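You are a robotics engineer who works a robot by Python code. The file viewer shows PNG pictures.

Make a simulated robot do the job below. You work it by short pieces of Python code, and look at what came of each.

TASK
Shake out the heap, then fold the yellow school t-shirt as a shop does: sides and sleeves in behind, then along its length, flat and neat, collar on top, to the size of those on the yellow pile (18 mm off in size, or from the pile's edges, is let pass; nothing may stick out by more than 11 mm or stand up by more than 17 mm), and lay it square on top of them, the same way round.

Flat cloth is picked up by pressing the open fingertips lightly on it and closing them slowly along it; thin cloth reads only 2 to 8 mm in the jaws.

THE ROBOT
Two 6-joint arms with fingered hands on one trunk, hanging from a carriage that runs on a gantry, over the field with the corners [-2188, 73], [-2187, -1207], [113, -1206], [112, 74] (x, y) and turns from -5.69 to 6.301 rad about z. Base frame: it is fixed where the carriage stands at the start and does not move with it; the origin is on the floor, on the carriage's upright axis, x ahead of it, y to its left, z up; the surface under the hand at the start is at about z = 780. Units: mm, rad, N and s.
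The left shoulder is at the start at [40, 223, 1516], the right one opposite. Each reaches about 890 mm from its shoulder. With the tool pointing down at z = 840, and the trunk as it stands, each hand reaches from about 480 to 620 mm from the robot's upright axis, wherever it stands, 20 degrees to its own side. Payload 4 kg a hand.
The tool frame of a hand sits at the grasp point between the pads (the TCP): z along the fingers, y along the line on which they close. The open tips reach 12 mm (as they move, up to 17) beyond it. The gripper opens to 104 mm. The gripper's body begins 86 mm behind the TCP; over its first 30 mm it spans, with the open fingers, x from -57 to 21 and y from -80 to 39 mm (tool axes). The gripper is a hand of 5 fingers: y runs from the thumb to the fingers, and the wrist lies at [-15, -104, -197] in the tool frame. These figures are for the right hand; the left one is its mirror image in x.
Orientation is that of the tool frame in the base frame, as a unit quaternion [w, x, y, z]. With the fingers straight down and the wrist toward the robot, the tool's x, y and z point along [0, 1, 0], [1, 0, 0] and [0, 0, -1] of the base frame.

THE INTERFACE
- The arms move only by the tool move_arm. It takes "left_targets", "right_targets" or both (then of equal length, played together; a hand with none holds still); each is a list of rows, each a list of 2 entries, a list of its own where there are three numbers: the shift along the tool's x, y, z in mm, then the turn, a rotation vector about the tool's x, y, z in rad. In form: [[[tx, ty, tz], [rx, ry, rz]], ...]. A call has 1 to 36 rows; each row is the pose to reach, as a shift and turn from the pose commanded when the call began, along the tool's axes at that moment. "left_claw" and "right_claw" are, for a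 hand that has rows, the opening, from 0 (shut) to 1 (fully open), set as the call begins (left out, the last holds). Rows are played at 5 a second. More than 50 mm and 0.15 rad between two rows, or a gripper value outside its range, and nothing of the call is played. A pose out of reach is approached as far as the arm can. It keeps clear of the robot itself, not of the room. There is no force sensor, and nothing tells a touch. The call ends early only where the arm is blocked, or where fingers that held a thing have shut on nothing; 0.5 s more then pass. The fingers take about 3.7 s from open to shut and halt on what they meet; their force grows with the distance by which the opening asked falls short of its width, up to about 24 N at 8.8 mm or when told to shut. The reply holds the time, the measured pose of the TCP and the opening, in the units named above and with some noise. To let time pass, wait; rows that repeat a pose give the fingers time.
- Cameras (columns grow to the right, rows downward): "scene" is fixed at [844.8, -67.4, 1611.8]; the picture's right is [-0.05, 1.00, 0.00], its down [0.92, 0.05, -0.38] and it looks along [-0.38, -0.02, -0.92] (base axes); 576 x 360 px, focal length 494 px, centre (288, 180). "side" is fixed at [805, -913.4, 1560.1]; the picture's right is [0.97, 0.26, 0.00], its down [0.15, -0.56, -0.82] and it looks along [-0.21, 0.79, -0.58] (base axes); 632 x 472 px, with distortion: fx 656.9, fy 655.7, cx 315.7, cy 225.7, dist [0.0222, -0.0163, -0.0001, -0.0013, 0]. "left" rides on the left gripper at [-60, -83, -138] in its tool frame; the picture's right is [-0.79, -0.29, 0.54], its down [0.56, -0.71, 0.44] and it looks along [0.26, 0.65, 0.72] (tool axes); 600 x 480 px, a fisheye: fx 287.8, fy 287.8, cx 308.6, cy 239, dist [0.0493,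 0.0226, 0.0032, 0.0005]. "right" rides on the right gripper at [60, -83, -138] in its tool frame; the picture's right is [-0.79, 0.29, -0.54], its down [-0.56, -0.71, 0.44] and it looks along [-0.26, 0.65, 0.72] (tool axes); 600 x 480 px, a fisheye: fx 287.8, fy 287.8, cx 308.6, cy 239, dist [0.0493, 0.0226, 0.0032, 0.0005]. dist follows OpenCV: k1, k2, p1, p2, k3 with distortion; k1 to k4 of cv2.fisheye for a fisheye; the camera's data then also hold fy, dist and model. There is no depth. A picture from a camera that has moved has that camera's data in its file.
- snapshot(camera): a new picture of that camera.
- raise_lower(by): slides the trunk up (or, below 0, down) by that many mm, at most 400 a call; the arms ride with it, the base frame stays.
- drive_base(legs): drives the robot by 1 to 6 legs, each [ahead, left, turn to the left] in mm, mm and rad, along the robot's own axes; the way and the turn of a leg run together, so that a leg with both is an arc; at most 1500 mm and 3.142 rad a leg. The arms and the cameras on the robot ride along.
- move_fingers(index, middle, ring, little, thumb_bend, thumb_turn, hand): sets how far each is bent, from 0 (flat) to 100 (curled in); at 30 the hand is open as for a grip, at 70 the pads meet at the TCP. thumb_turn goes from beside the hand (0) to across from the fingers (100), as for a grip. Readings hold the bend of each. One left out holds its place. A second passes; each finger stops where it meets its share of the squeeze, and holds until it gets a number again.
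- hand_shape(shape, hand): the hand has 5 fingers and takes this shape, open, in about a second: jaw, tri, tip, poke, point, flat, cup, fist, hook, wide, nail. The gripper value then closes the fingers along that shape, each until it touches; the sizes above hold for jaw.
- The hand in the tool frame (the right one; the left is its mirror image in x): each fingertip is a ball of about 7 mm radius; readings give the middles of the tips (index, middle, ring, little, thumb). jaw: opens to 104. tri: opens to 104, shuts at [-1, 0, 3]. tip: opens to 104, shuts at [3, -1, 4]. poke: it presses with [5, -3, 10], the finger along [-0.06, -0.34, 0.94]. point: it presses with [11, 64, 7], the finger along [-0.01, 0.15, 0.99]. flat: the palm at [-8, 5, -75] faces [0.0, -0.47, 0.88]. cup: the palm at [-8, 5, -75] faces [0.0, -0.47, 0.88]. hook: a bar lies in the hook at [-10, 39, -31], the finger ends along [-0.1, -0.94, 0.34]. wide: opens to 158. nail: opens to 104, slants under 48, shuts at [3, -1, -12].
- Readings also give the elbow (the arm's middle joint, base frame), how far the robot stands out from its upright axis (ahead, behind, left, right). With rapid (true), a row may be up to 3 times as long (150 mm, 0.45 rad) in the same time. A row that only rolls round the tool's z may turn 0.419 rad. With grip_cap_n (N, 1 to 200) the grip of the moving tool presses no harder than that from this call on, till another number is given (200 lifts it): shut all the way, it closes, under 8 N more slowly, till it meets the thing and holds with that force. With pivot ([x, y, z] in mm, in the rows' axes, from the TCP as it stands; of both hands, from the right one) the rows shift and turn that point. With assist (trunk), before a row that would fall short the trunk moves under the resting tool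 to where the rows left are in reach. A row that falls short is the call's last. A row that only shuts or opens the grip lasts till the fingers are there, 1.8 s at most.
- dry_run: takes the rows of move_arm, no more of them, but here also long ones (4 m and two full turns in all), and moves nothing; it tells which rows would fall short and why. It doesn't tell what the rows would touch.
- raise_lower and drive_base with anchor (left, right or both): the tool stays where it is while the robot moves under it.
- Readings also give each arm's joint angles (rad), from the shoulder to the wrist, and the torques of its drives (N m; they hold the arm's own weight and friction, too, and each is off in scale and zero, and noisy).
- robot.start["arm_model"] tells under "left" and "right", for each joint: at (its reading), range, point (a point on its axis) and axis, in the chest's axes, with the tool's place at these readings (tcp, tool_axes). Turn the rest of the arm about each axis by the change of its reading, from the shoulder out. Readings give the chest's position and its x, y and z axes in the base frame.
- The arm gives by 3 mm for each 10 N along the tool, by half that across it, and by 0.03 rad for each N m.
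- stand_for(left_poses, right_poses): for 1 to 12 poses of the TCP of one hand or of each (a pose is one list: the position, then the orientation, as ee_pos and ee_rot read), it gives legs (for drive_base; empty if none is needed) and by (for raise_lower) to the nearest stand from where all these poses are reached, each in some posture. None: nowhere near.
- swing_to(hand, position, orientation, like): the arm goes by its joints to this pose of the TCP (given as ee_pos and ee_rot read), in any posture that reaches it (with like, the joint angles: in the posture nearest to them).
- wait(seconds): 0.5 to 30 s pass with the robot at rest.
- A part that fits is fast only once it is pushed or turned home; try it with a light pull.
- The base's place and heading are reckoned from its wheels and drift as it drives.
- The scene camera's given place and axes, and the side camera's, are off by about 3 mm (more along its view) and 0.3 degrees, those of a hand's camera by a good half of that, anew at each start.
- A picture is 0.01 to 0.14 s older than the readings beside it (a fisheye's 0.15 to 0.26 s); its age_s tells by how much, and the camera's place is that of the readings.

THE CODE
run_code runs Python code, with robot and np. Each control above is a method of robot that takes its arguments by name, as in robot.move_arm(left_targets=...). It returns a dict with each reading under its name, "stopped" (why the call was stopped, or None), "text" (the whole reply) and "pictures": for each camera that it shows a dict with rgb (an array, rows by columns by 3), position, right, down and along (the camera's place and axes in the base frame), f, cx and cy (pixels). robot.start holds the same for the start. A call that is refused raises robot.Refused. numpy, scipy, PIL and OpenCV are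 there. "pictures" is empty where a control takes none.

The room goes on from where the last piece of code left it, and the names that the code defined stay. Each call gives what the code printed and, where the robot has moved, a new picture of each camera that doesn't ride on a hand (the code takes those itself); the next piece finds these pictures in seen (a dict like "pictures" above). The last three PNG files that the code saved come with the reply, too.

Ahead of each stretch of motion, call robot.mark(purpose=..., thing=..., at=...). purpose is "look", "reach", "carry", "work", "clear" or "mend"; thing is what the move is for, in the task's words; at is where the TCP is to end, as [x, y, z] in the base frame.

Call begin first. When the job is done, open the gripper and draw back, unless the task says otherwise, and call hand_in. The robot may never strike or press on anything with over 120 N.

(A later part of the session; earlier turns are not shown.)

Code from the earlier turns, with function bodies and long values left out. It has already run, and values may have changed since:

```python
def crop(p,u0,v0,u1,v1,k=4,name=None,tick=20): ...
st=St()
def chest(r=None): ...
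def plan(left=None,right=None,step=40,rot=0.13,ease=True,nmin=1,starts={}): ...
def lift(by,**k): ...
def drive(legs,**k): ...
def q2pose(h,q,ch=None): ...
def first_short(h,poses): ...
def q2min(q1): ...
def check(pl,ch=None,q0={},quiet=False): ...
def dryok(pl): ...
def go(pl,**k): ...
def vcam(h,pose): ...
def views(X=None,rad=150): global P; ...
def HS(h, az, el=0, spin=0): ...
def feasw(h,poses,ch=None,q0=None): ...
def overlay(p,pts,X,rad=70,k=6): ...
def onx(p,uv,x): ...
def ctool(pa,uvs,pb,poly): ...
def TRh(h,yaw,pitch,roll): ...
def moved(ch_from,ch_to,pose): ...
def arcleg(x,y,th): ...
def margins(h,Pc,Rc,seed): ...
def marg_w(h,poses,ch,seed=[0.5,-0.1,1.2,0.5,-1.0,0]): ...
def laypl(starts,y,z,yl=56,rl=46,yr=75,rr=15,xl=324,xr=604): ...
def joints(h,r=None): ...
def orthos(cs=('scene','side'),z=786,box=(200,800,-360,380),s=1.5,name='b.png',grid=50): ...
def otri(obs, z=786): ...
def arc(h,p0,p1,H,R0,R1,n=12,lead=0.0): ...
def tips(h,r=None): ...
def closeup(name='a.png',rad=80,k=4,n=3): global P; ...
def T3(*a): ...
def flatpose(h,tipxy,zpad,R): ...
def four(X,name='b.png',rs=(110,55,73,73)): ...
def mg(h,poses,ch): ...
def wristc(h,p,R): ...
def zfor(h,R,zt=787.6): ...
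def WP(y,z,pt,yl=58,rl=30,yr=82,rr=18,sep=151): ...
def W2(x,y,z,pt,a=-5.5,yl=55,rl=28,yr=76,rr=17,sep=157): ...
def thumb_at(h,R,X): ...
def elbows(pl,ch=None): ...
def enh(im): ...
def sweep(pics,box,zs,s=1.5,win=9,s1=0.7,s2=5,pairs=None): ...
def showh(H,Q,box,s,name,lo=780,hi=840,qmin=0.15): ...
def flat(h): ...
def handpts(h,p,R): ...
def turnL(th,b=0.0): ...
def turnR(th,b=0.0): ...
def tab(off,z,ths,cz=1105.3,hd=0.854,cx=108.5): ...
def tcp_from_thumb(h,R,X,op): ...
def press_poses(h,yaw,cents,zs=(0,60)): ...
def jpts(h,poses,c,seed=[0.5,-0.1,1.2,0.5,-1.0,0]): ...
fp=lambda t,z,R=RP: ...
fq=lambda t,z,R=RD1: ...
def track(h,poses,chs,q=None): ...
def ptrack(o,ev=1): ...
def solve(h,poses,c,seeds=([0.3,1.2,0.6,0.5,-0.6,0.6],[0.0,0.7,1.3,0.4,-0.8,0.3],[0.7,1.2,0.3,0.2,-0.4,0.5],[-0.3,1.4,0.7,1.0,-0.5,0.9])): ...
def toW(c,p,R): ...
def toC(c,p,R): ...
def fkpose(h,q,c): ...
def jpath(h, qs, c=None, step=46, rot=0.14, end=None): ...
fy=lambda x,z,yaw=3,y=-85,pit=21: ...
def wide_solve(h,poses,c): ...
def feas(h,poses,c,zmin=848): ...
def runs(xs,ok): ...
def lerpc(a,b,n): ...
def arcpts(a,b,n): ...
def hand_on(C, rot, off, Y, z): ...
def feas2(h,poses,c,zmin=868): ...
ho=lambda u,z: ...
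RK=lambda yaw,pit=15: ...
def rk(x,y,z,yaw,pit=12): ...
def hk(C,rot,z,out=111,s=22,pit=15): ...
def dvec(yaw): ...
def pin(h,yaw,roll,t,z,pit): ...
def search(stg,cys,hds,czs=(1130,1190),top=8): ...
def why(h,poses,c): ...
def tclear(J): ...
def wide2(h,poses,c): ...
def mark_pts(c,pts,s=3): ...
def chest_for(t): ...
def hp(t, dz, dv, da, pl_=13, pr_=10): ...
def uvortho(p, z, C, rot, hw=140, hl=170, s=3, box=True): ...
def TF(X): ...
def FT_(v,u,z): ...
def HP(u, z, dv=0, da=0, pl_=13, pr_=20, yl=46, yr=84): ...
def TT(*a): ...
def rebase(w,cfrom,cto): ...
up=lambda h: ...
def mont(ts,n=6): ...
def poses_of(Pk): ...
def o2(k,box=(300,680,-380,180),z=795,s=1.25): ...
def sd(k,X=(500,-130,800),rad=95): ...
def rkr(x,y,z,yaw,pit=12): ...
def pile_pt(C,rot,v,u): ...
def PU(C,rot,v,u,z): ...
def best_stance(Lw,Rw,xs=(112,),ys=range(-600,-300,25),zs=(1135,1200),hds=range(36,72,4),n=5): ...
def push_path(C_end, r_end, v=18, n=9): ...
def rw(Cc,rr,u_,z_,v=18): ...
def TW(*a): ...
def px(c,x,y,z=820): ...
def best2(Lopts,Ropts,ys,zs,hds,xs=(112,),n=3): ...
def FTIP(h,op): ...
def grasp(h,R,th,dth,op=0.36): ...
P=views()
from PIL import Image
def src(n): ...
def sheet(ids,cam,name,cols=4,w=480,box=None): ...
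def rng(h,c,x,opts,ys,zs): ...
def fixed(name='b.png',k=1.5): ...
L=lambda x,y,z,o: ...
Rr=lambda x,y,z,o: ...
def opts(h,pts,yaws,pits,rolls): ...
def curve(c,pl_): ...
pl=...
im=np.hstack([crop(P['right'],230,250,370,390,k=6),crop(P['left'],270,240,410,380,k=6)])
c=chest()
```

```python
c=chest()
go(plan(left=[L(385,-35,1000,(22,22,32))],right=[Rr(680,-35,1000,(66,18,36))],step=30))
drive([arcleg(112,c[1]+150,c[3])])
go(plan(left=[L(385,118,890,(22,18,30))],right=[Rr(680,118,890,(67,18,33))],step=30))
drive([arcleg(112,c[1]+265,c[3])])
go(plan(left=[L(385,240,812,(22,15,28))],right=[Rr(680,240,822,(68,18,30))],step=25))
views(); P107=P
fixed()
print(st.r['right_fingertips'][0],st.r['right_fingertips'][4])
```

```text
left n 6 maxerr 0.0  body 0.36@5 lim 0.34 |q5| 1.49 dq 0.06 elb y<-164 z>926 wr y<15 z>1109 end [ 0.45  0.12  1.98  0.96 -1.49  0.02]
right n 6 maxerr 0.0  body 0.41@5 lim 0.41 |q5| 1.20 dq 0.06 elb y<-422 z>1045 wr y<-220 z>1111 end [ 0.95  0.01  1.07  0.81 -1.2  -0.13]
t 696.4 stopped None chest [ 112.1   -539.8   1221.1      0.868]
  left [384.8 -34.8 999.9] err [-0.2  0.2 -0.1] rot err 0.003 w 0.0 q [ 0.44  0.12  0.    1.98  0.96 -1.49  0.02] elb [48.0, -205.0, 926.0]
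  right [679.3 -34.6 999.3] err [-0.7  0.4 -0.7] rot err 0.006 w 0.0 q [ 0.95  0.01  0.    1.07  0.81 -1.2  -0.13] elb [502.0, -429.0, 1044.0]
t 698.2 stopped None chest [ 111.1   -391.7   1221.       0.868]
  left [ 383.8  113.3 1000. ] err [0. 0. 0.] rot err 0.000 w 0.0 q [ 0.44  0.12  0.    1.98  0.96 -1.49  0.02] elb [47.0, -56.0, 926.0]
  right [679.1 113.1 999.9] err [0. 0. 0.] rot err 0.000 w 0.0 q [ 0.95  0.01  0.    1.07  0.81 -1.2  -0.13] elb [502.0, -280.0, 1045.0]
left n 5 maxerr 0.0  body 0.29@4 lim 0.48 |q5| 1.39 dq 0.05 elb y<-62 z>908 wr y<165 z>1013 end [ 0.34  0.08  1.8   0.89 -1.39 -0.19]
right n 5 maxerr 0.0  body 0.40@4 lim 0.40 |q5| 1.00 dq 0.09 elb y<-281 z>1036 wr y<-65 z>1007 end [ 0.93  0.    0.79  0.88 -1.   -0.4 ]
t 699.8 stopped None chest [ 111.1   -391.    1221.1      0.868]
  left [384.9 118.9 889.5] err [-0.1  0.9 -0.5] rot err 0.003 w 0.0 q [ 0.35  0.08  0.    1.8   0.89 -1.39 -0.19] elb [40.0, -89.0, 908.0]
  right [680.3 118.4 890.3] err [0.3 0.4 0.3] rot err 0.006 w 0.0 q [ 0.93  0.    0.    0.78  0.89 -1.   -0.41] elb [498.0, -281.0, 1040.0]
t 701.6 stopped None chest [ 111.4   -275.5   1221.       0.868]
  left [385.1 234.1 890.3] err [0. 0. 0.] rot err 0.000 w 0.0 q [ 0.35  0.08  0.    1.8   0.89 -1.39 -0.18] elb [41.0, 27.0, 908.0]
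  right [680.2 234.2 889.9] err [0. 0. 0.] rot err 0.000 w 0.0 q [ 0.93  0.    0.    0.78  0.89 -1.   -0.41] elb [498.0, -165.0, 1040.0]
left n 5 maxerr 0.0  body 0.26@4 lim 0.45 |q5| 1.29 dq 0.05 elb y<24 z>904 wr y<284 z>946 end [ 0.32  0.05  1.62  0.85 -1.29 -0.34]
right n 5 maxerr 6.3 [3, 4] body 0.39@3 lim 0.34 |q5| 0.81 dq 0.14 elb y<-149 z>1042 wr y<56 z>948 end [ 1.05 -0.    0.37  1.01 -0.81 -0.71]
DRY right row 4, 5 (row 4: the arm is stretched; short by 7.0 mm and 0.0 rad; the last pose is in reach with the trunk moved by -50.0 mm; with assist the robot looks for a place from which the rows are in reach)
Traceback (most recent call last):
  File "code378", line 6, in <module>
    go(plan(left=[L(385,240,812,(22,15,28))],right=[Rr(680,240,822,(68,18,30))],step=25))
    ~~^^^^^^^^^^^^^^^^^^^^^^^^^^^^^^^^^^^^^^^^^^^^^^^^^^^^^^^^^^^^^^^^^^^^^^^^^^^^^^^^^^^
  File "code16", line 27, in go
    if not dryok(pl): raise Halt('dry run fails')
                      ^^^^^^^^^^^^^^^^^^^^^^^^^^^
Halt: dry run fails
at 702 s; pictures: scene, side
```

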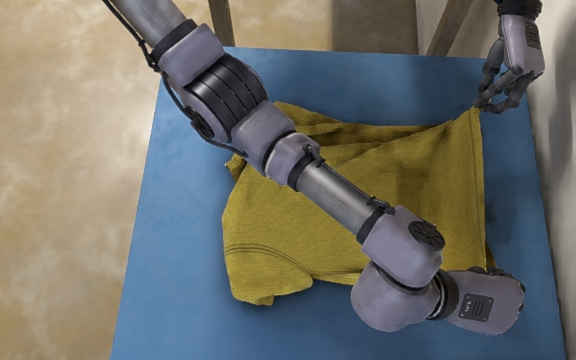

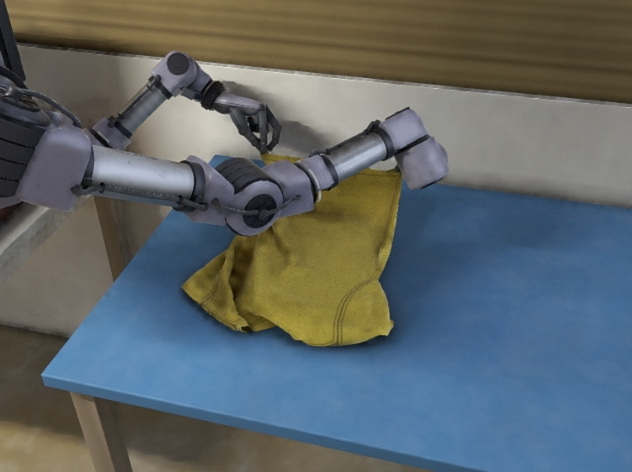

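```python
c=chest(); c2=(c[0],c[1],c[2]-35,c[3])
for o in [(66,20,22),(66,22,15),(62,25,20),(70,25,15)]:
    print(o,feas2('right',[Rr(635,232,812,o),Rr(715,228,850,o),Rr(700,228,800,o)],c2)[0].round(2))
for o in [(22,15,28),(18,12,22)]:
    m,Q,J=feas2('left',[L(340,232,802,o),L(380,225,795,o)],c2); print(o,m.round(2),J[:,2].round(),J[:,4].round())
views(); P107=P
```

```text
(66, 20, 22) [0.26 0.39 0.38]
(66, 22, 15) [0.21 0.35 0.33]
(62, 25, 20) [0.22 0.36 0.35]
(70, 25, 15) [0.24 0.38 0.36]
(22, 15, 28) [0.25 0.41] [[ -5.  15. 862.]
 [ 39.   3. 865.]] [[167. 276. 936.]
 [207. 269. 929.]]
(18, 12, 22) [0.37 0.39] [[ 16.  12. 863.]
 [ 59.   0. 869.]] [[181. 273. 954.]
 [221. 266. 947.]]
at 702 s; pictures: a.png
```

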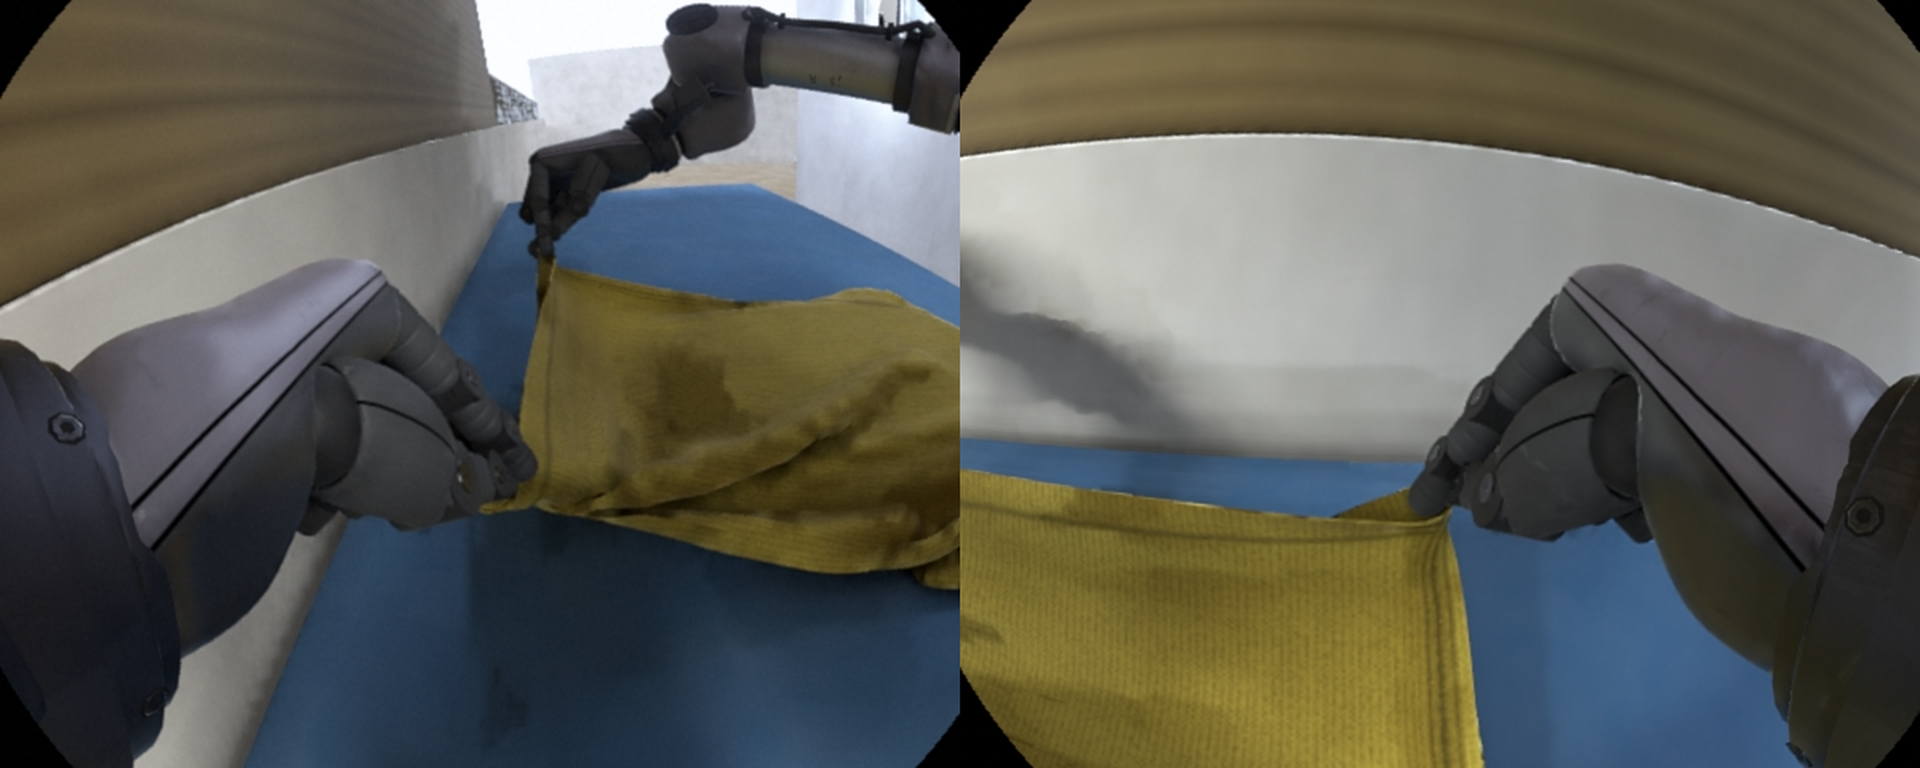

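```python
robot.mark(purpose='carry',thing='yellow school t-shirt',at=[412,232,800])
lift(-30)
pl=plan(left=[L(350,234,850,(20,15,26)),L(358,234,818,(18,13,23)),L(412,232,800,(18,12,22))],right=[Rr(645,234,852,(67,21,24)),Rr(655,234,822,(66,22,19)),Rr(712,230,803,(66,22,17))],step=16)
go(pl)
views(); P108=P
im=np.hstack([crop(P['left'],220,130,460,400,k=3),crop(P['scene'],370,60,560,330,k=3)]); Image.fromarray(im).save('b.png')
```

```text
t 702.9 stopped None chest [ 111.5   -275.1   1191.1      0.868]
  left [385.2 234.7 861.4] err [0. 0. 0.] rot err 0.000 w 0.0 q [ 0.35  0.08  0.    1.8   0.89 -1.39 -0.18] elb [41.0, 27.0, 879.0]
  right [680.1 234.7 860. ] err [0. 0. 0.] rot err 0.000 w 0.0 q [ 0.93  0.    0.    0.78  0.89 -1.   -0.41] elb [498.0, -165.0, 1010.0]
left n 10 maxerr 0.0  body 0.16@9 lim 0.33 |q5| 1.40 dq 0.04 elb y<28 z>873 wr y<281 z>952 end [ 0.39 -0.07  1.62  0.65 -1.4  -0.36]
right n 10 maxerr 0.0  body 0.20@4 lim 0.27 |q5| 0.74 dq 0.14 elb y<-165 z>952 wr y<52 z>935 end [ 0.87 -0.04  0.75  0.68 -0.74 -0.52]
t 705.4 stopped None chest [ 111.2   -275.3   1191.1      0.868]
  left [412.3 231.9 799. ] err [ 0.3 -0.1 -1. ] rot err 0.004 w 0.0 q [ 0.39 -0.07  0.    1.61  0.65 -1.39 -0.37] elb [88.0, 6.0, 886.0]
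  right [712.3 229.7 803.1] err [ 0.3 -0.3  0.1] rot err 0.003 w 0.0 q [ 0.87 -0.04  0.    0.74  0.68 -0.75 -0.52] elb [480.0, -165.0, 993.0]
at 706 s; pictures: scene, side, a.png, b.png
```

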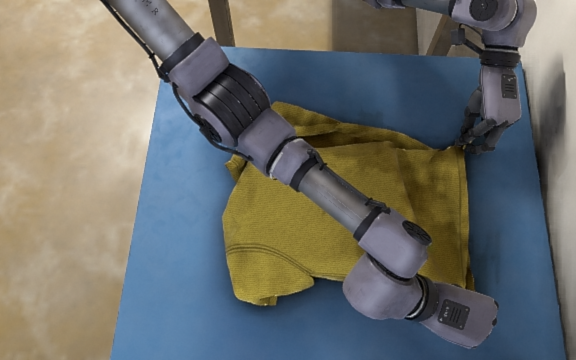

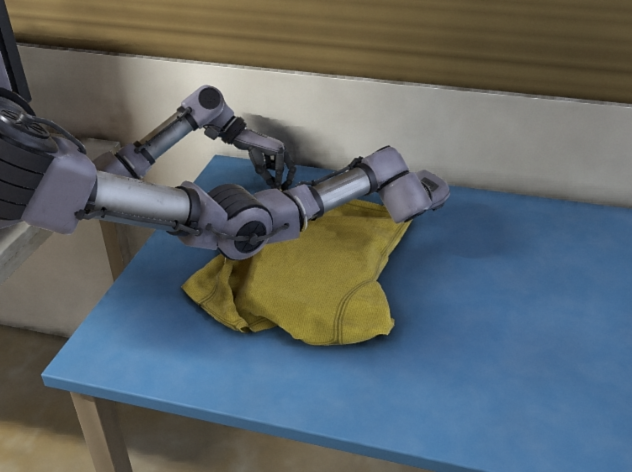

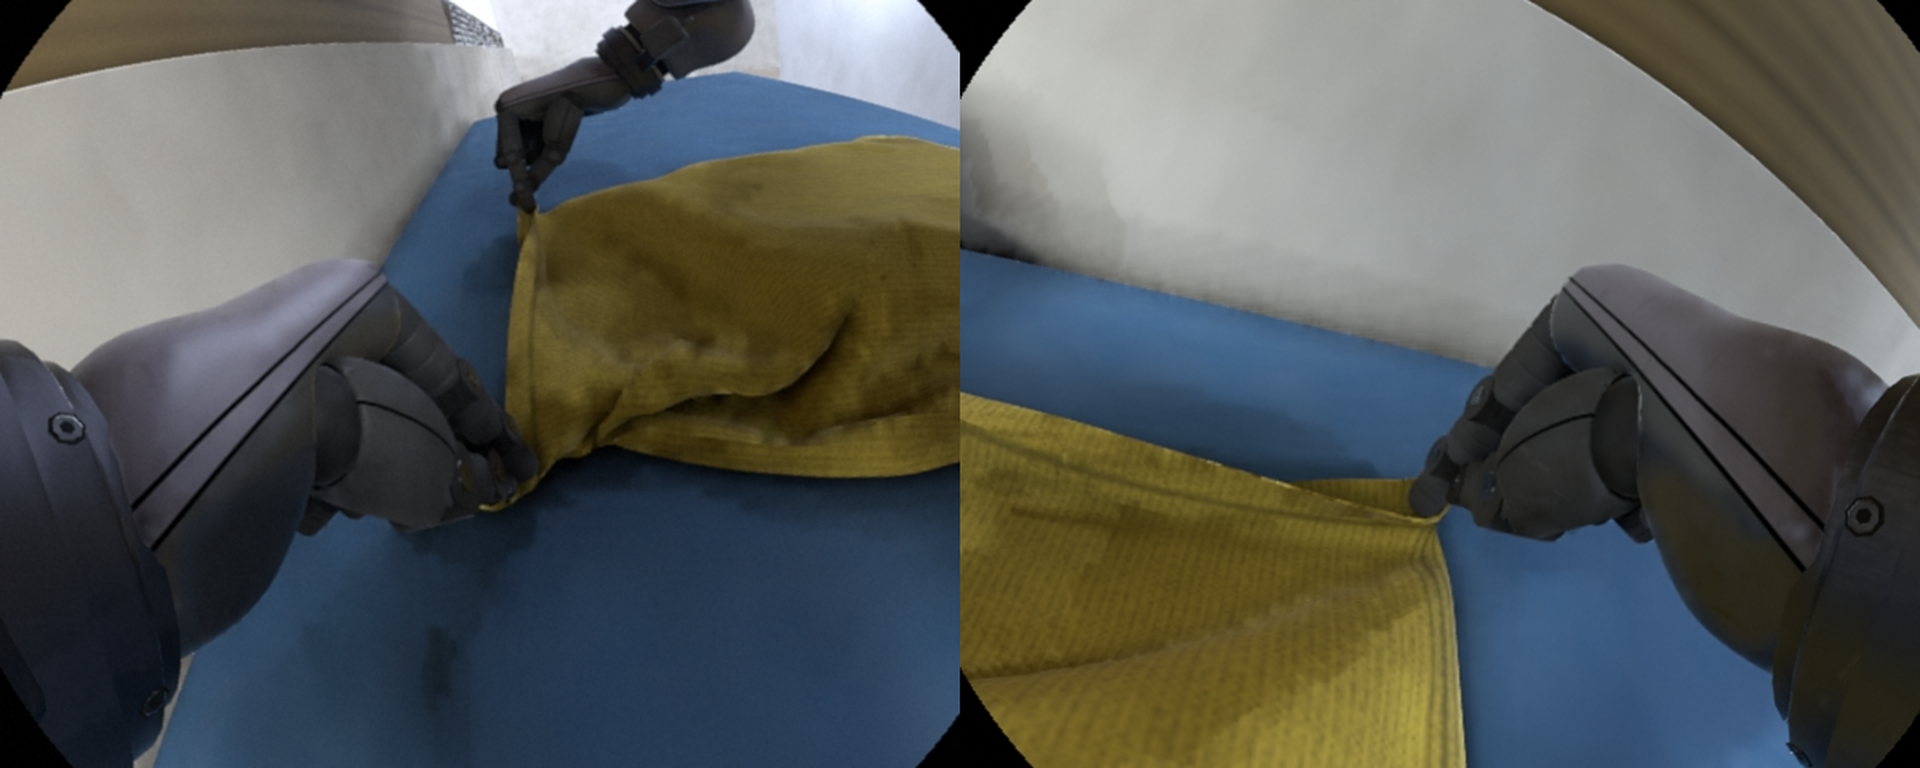

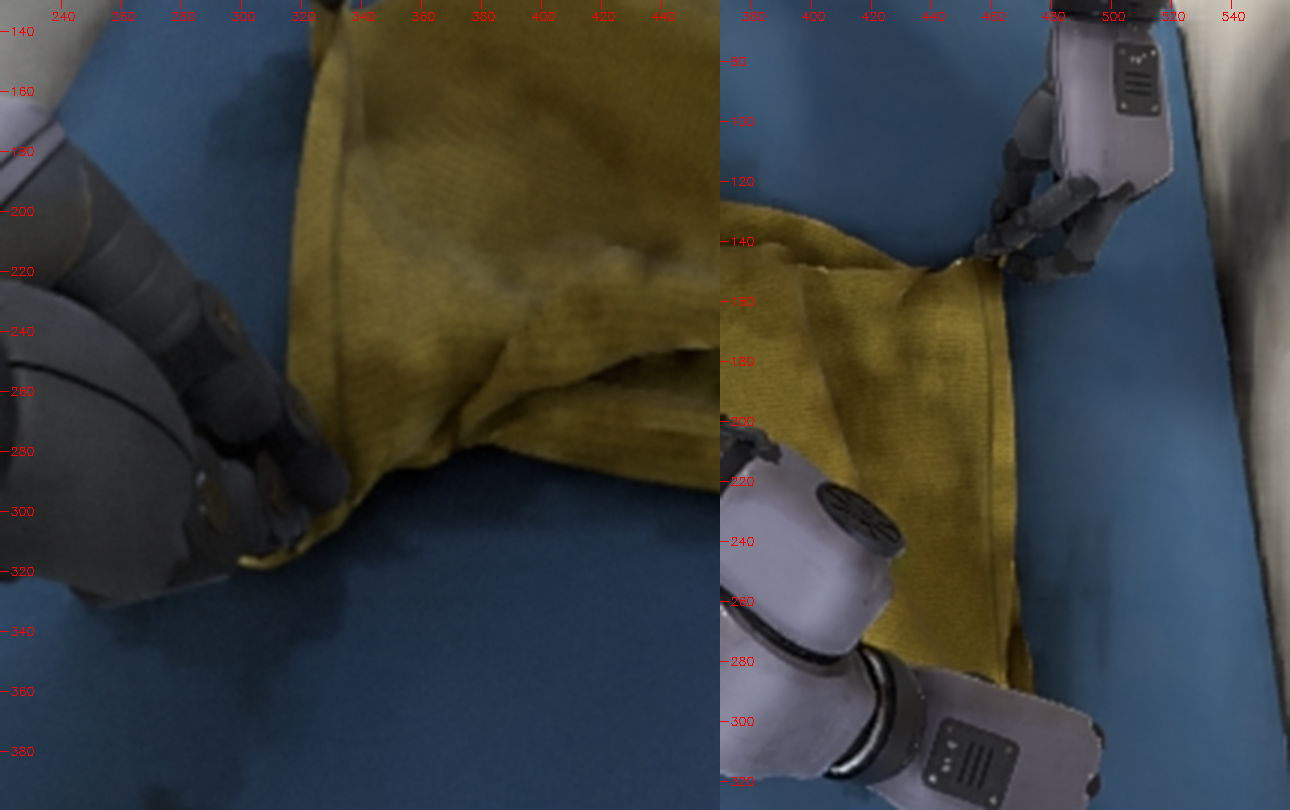

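```python
views(); fixed('c.png'); orthos(z=790,box=(250,850,-360,380),s=1.5,name='b.png')
print(st.r['left_ee_pos'],st.r['right_ee_pos'],chest())
print(tips('left'),tips('right'))
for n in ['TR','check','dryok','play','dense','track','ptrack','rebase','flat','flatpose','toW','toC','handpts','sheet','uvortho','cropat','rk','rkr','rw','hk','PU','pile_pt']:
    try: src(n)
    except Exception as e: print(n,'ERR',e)
```

```text
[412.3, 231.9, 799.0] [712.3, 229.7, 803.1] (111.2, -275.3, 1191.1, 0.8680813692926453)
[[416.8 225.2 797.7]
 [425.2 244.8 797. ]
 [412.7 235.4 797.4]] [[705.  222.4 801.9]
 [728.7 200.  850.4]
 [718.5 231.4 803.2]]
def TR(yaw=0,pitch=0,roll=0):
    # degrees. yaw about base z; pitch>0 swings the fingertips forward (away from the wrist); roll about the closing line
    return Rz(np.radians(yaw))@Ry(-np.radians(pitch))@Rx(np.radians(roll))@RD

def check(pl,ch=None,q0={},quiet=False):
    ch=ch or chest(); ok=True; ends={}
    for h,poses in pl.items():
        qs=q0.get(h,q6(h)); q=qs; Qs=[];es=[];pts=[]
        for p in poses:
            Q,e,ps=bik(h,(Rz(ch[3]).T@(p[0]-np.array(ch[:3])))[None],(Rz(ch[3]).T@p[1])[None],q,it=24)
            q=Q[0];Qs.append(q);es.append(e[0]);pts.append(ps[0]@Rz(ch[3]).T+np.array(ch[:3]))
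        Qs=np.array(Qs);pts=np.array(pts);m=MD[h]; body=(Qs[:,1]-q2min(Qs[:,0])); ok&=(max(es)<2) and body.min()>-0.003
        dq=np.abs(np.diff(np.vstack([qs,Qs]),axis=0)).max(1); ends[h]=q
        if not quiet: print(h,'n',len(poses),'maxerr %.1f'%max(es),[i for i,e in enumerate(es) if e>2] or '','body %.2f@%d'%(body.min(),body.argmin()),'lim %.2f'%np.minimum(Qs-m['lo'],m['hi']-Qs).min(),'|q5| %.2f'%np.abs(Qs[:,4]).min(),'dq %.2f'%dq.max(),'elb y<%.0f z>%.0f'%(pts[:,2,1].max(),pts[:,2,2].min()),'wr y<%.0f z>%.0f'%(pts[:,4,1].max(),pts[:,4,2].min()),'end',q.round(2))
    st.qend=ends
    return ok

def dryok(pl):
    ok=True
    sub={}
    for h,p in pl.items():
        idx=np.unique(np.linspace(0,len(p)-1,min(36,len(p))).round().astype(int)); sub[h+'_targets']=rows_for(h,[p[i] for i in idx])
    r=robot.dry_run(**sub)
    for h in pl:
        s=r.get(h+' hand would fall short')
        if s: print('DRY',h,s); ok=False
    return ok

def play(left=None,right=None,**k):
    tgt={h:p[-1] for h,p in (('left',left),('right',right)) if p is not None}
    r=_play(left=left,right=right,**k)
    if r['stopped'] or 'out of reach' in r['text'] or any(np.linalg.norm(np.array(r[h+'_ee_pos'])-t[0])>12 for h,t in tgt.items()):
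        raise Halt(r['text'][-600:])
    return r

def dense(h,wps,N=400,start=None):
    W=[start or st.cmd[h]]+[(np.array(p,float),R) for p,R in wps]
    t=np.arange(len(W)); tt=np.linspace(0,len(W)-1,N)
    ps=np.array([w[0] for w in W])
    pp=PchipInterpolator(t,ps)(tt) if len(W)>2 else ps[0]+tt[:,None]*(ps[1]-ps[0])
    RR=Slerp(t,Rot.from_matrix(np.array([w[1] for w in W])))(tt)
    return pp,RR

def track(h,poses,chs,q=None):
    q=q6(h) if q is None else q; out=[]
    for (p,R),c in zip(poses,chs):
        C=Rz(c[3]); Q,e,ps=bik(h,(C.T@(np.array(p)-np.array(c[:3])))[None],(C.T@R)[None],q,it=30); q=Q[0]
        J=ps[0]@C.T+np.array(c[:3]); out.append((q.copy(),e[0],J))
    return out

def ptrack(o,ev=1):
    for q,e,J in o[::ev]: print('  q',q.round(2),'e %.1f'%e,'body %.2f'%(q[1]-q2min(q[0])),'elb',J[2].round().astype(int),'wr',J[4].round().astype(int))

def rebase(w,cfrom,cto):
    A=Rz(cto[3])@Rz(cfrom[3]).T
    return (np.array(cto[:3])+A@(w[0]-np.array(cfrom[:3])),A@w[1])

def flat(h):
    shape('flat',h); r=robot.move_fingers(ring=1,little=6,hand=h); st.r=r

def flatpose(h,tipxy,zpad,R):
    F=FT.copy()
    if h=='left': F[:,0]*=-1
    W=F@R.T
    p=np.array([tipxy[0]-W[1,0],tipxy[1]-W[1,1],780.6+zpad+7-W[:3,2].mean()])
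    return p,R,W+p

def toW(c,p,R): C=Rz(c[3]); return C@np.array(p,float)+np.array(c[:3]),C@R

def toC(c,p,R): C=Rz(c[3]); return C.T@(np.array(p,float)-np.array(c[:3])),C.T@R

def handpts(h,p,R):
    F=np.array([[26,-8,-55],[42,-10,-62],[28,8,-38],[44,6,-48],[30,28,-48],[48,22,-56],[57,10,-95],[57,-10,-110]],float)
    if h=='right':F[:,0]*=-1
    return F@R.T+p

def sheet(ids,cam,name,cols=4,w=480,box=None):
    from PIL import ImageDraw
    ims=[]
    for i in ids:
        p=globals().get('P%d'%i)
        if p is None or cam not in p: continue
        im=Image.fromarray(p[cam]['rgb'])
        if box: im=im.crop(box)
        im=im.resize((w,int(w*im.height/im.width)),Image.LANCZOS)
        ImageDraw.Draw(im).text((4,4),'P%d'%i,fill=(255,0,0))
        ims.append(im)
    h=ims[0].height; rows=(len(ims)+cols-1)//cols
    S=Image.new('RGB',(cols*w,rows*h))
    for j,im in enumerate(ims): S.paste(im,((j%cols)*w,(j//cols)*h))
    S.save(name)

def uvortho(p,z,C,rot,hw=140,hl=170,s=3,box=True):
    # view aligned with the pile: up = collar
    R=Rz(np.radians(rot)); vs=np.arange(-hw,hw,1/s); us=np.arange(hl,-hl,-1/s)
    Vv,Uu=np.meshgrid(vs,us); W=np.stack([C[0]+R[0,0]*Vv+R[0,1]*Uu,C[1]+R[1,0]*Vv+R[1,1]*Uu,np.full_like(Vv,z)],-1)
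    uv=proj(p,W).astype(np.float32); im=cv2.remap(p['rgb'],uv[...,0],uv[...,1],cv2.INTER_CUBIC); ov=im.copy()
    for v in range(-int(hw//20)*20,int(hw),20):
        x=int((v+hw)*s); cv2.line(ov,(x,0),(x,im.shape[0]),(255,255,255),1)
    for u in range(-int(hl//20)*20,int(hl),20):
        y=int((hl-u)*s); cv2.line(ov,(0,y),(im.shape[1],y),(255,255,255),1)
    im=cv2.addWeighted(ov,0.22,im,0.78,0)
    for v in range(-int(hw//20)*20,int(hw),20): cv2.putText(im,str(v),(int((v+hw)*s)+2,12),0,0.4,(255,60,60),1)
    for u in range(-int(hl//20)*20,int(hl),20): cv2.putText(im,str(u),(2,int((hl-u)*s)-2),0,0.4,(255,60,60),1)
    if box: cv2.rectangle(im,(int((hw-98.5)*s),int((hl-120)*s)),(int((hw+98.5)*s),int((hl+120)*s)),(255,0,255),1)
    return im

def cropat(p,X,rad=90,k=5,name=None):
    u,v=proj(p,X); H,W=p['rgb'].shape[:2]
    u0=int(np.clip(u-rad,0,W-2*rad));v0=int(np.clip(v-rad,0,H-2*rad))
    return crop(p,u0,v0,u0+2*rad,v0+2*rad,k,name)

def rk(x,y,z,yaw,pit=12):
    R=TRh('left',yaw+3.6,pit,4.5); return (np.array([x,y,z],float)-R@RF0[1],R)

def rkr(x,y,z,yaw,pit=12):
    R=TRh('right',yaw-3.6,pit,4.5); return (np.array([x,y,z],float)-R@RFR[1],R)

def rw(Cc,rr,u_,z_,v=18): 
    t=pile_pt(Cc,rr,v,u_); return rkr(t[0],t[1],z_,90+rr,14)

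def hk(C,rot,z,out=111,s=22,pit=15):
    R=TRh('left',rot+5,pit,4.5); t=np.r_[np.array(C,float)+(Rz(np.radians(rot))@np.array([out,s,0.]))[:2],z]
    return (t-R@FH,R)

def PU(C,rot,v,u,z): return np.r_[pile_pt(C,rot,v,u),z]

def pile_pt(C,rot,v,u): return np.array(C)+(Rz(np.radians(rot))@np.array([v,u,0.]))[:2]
at 706 s; pictures: a.png, c.png, b.png
```

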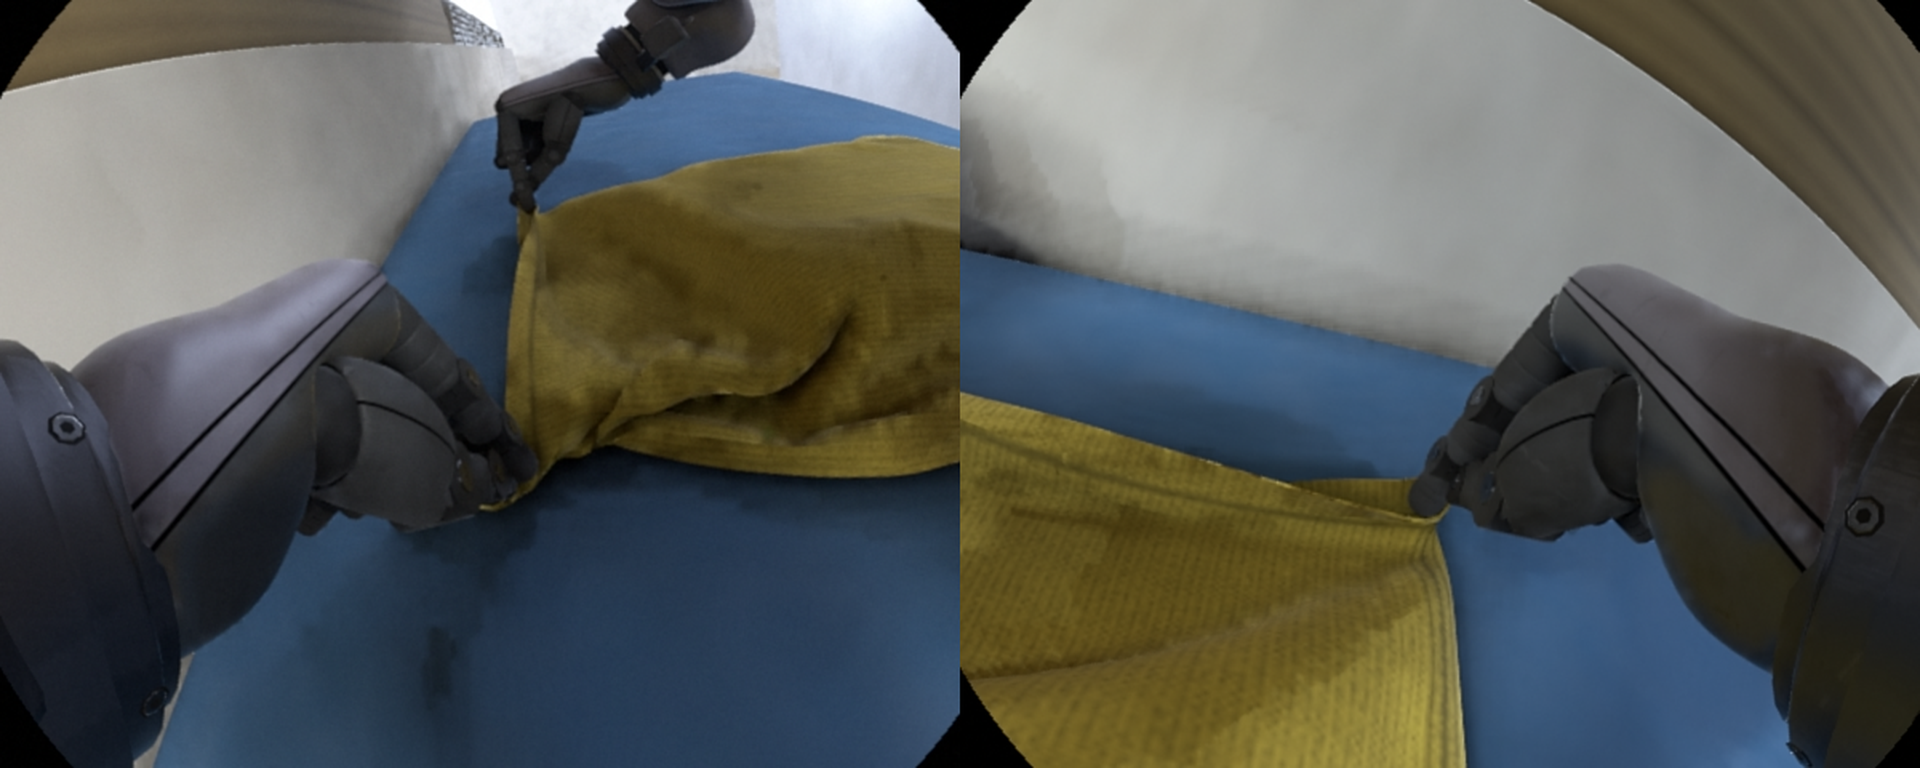

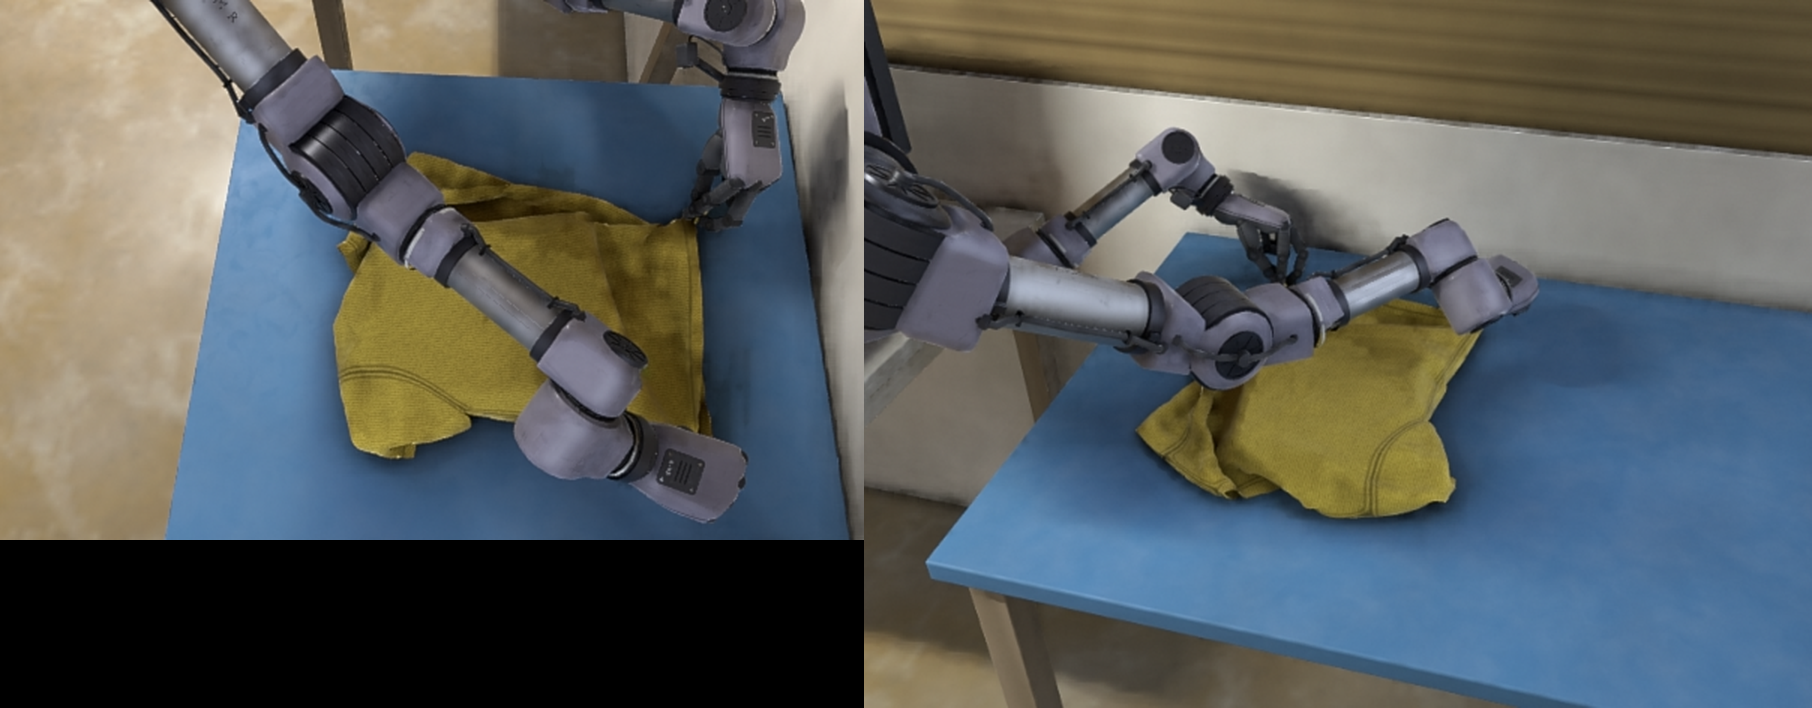

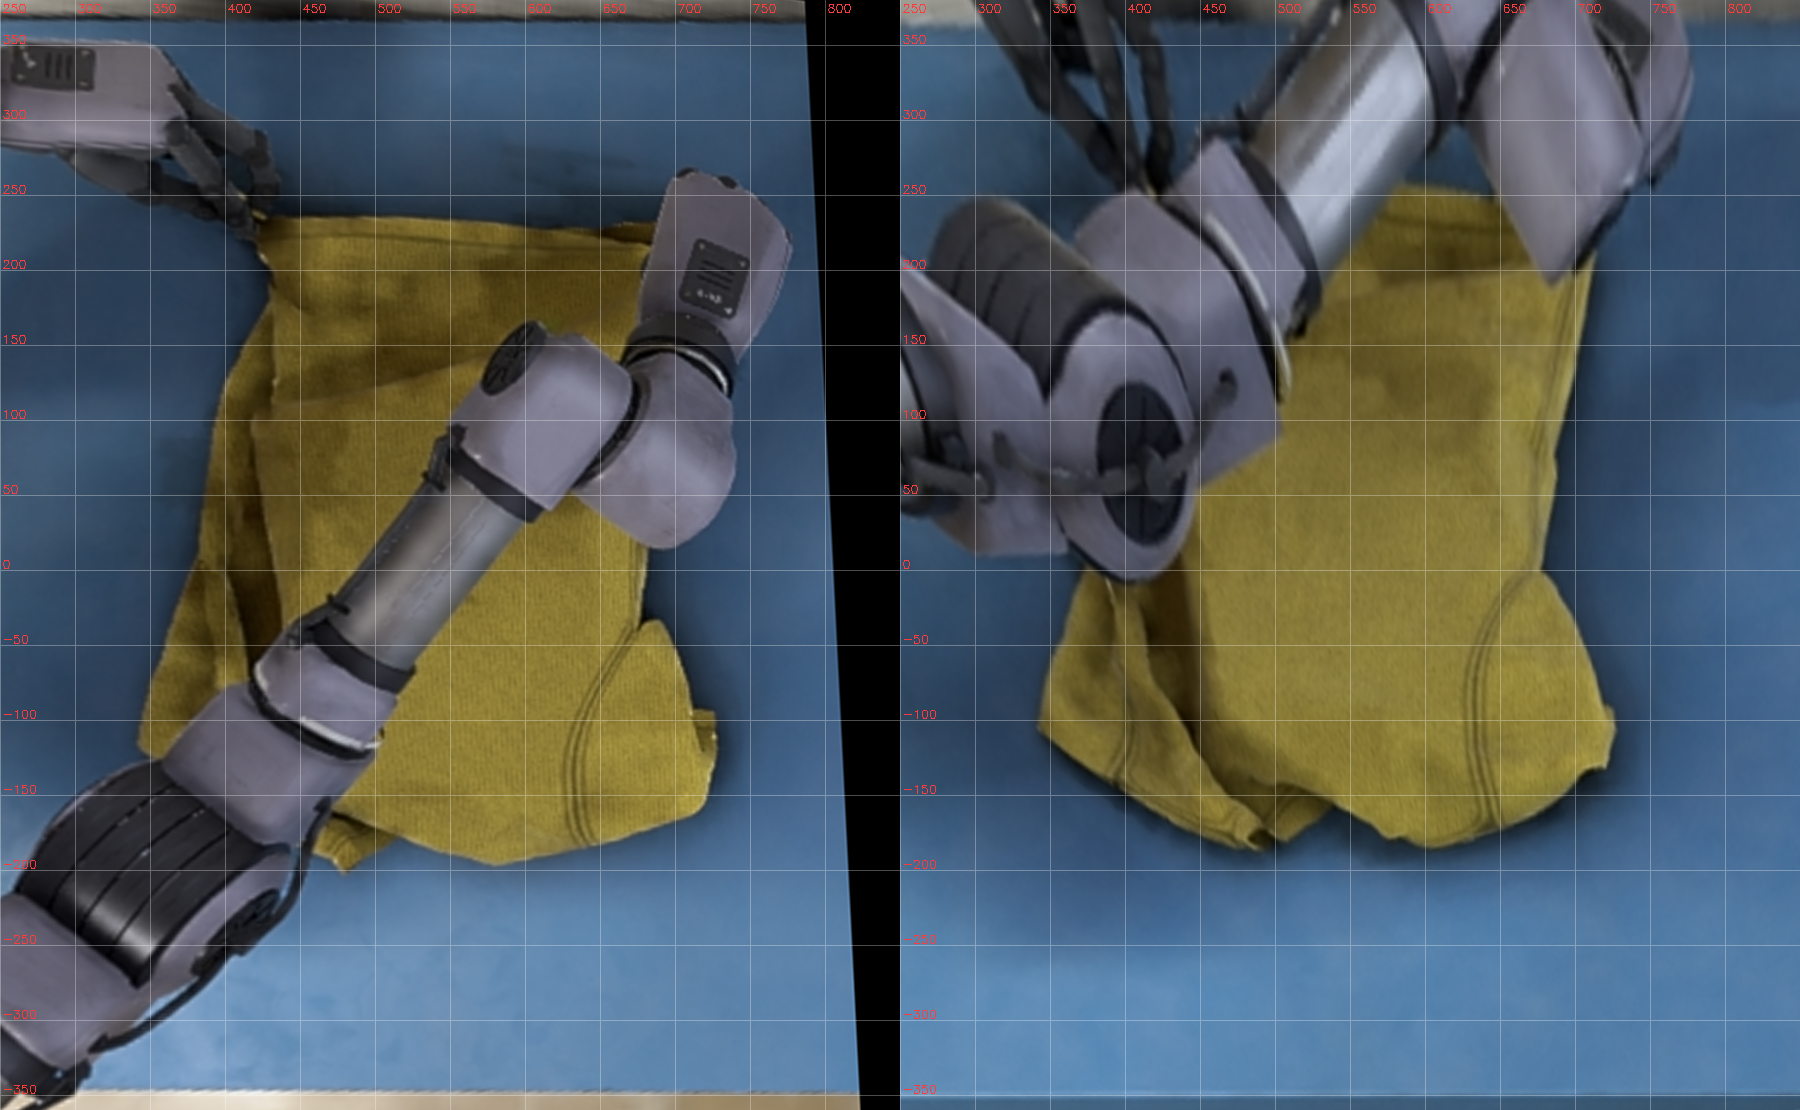

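```python
P109=P
crop(P['left'],240,100,480,360,4,'a.png'); crop(P['right'],100,230,400,440,4,'b.png')
sheet([100,101,102,103,104,105,106,107,108],'side','c.png',cols=3,w=632)
```

```text
at 706 s; pictures: a.png, b.png, c.png
```

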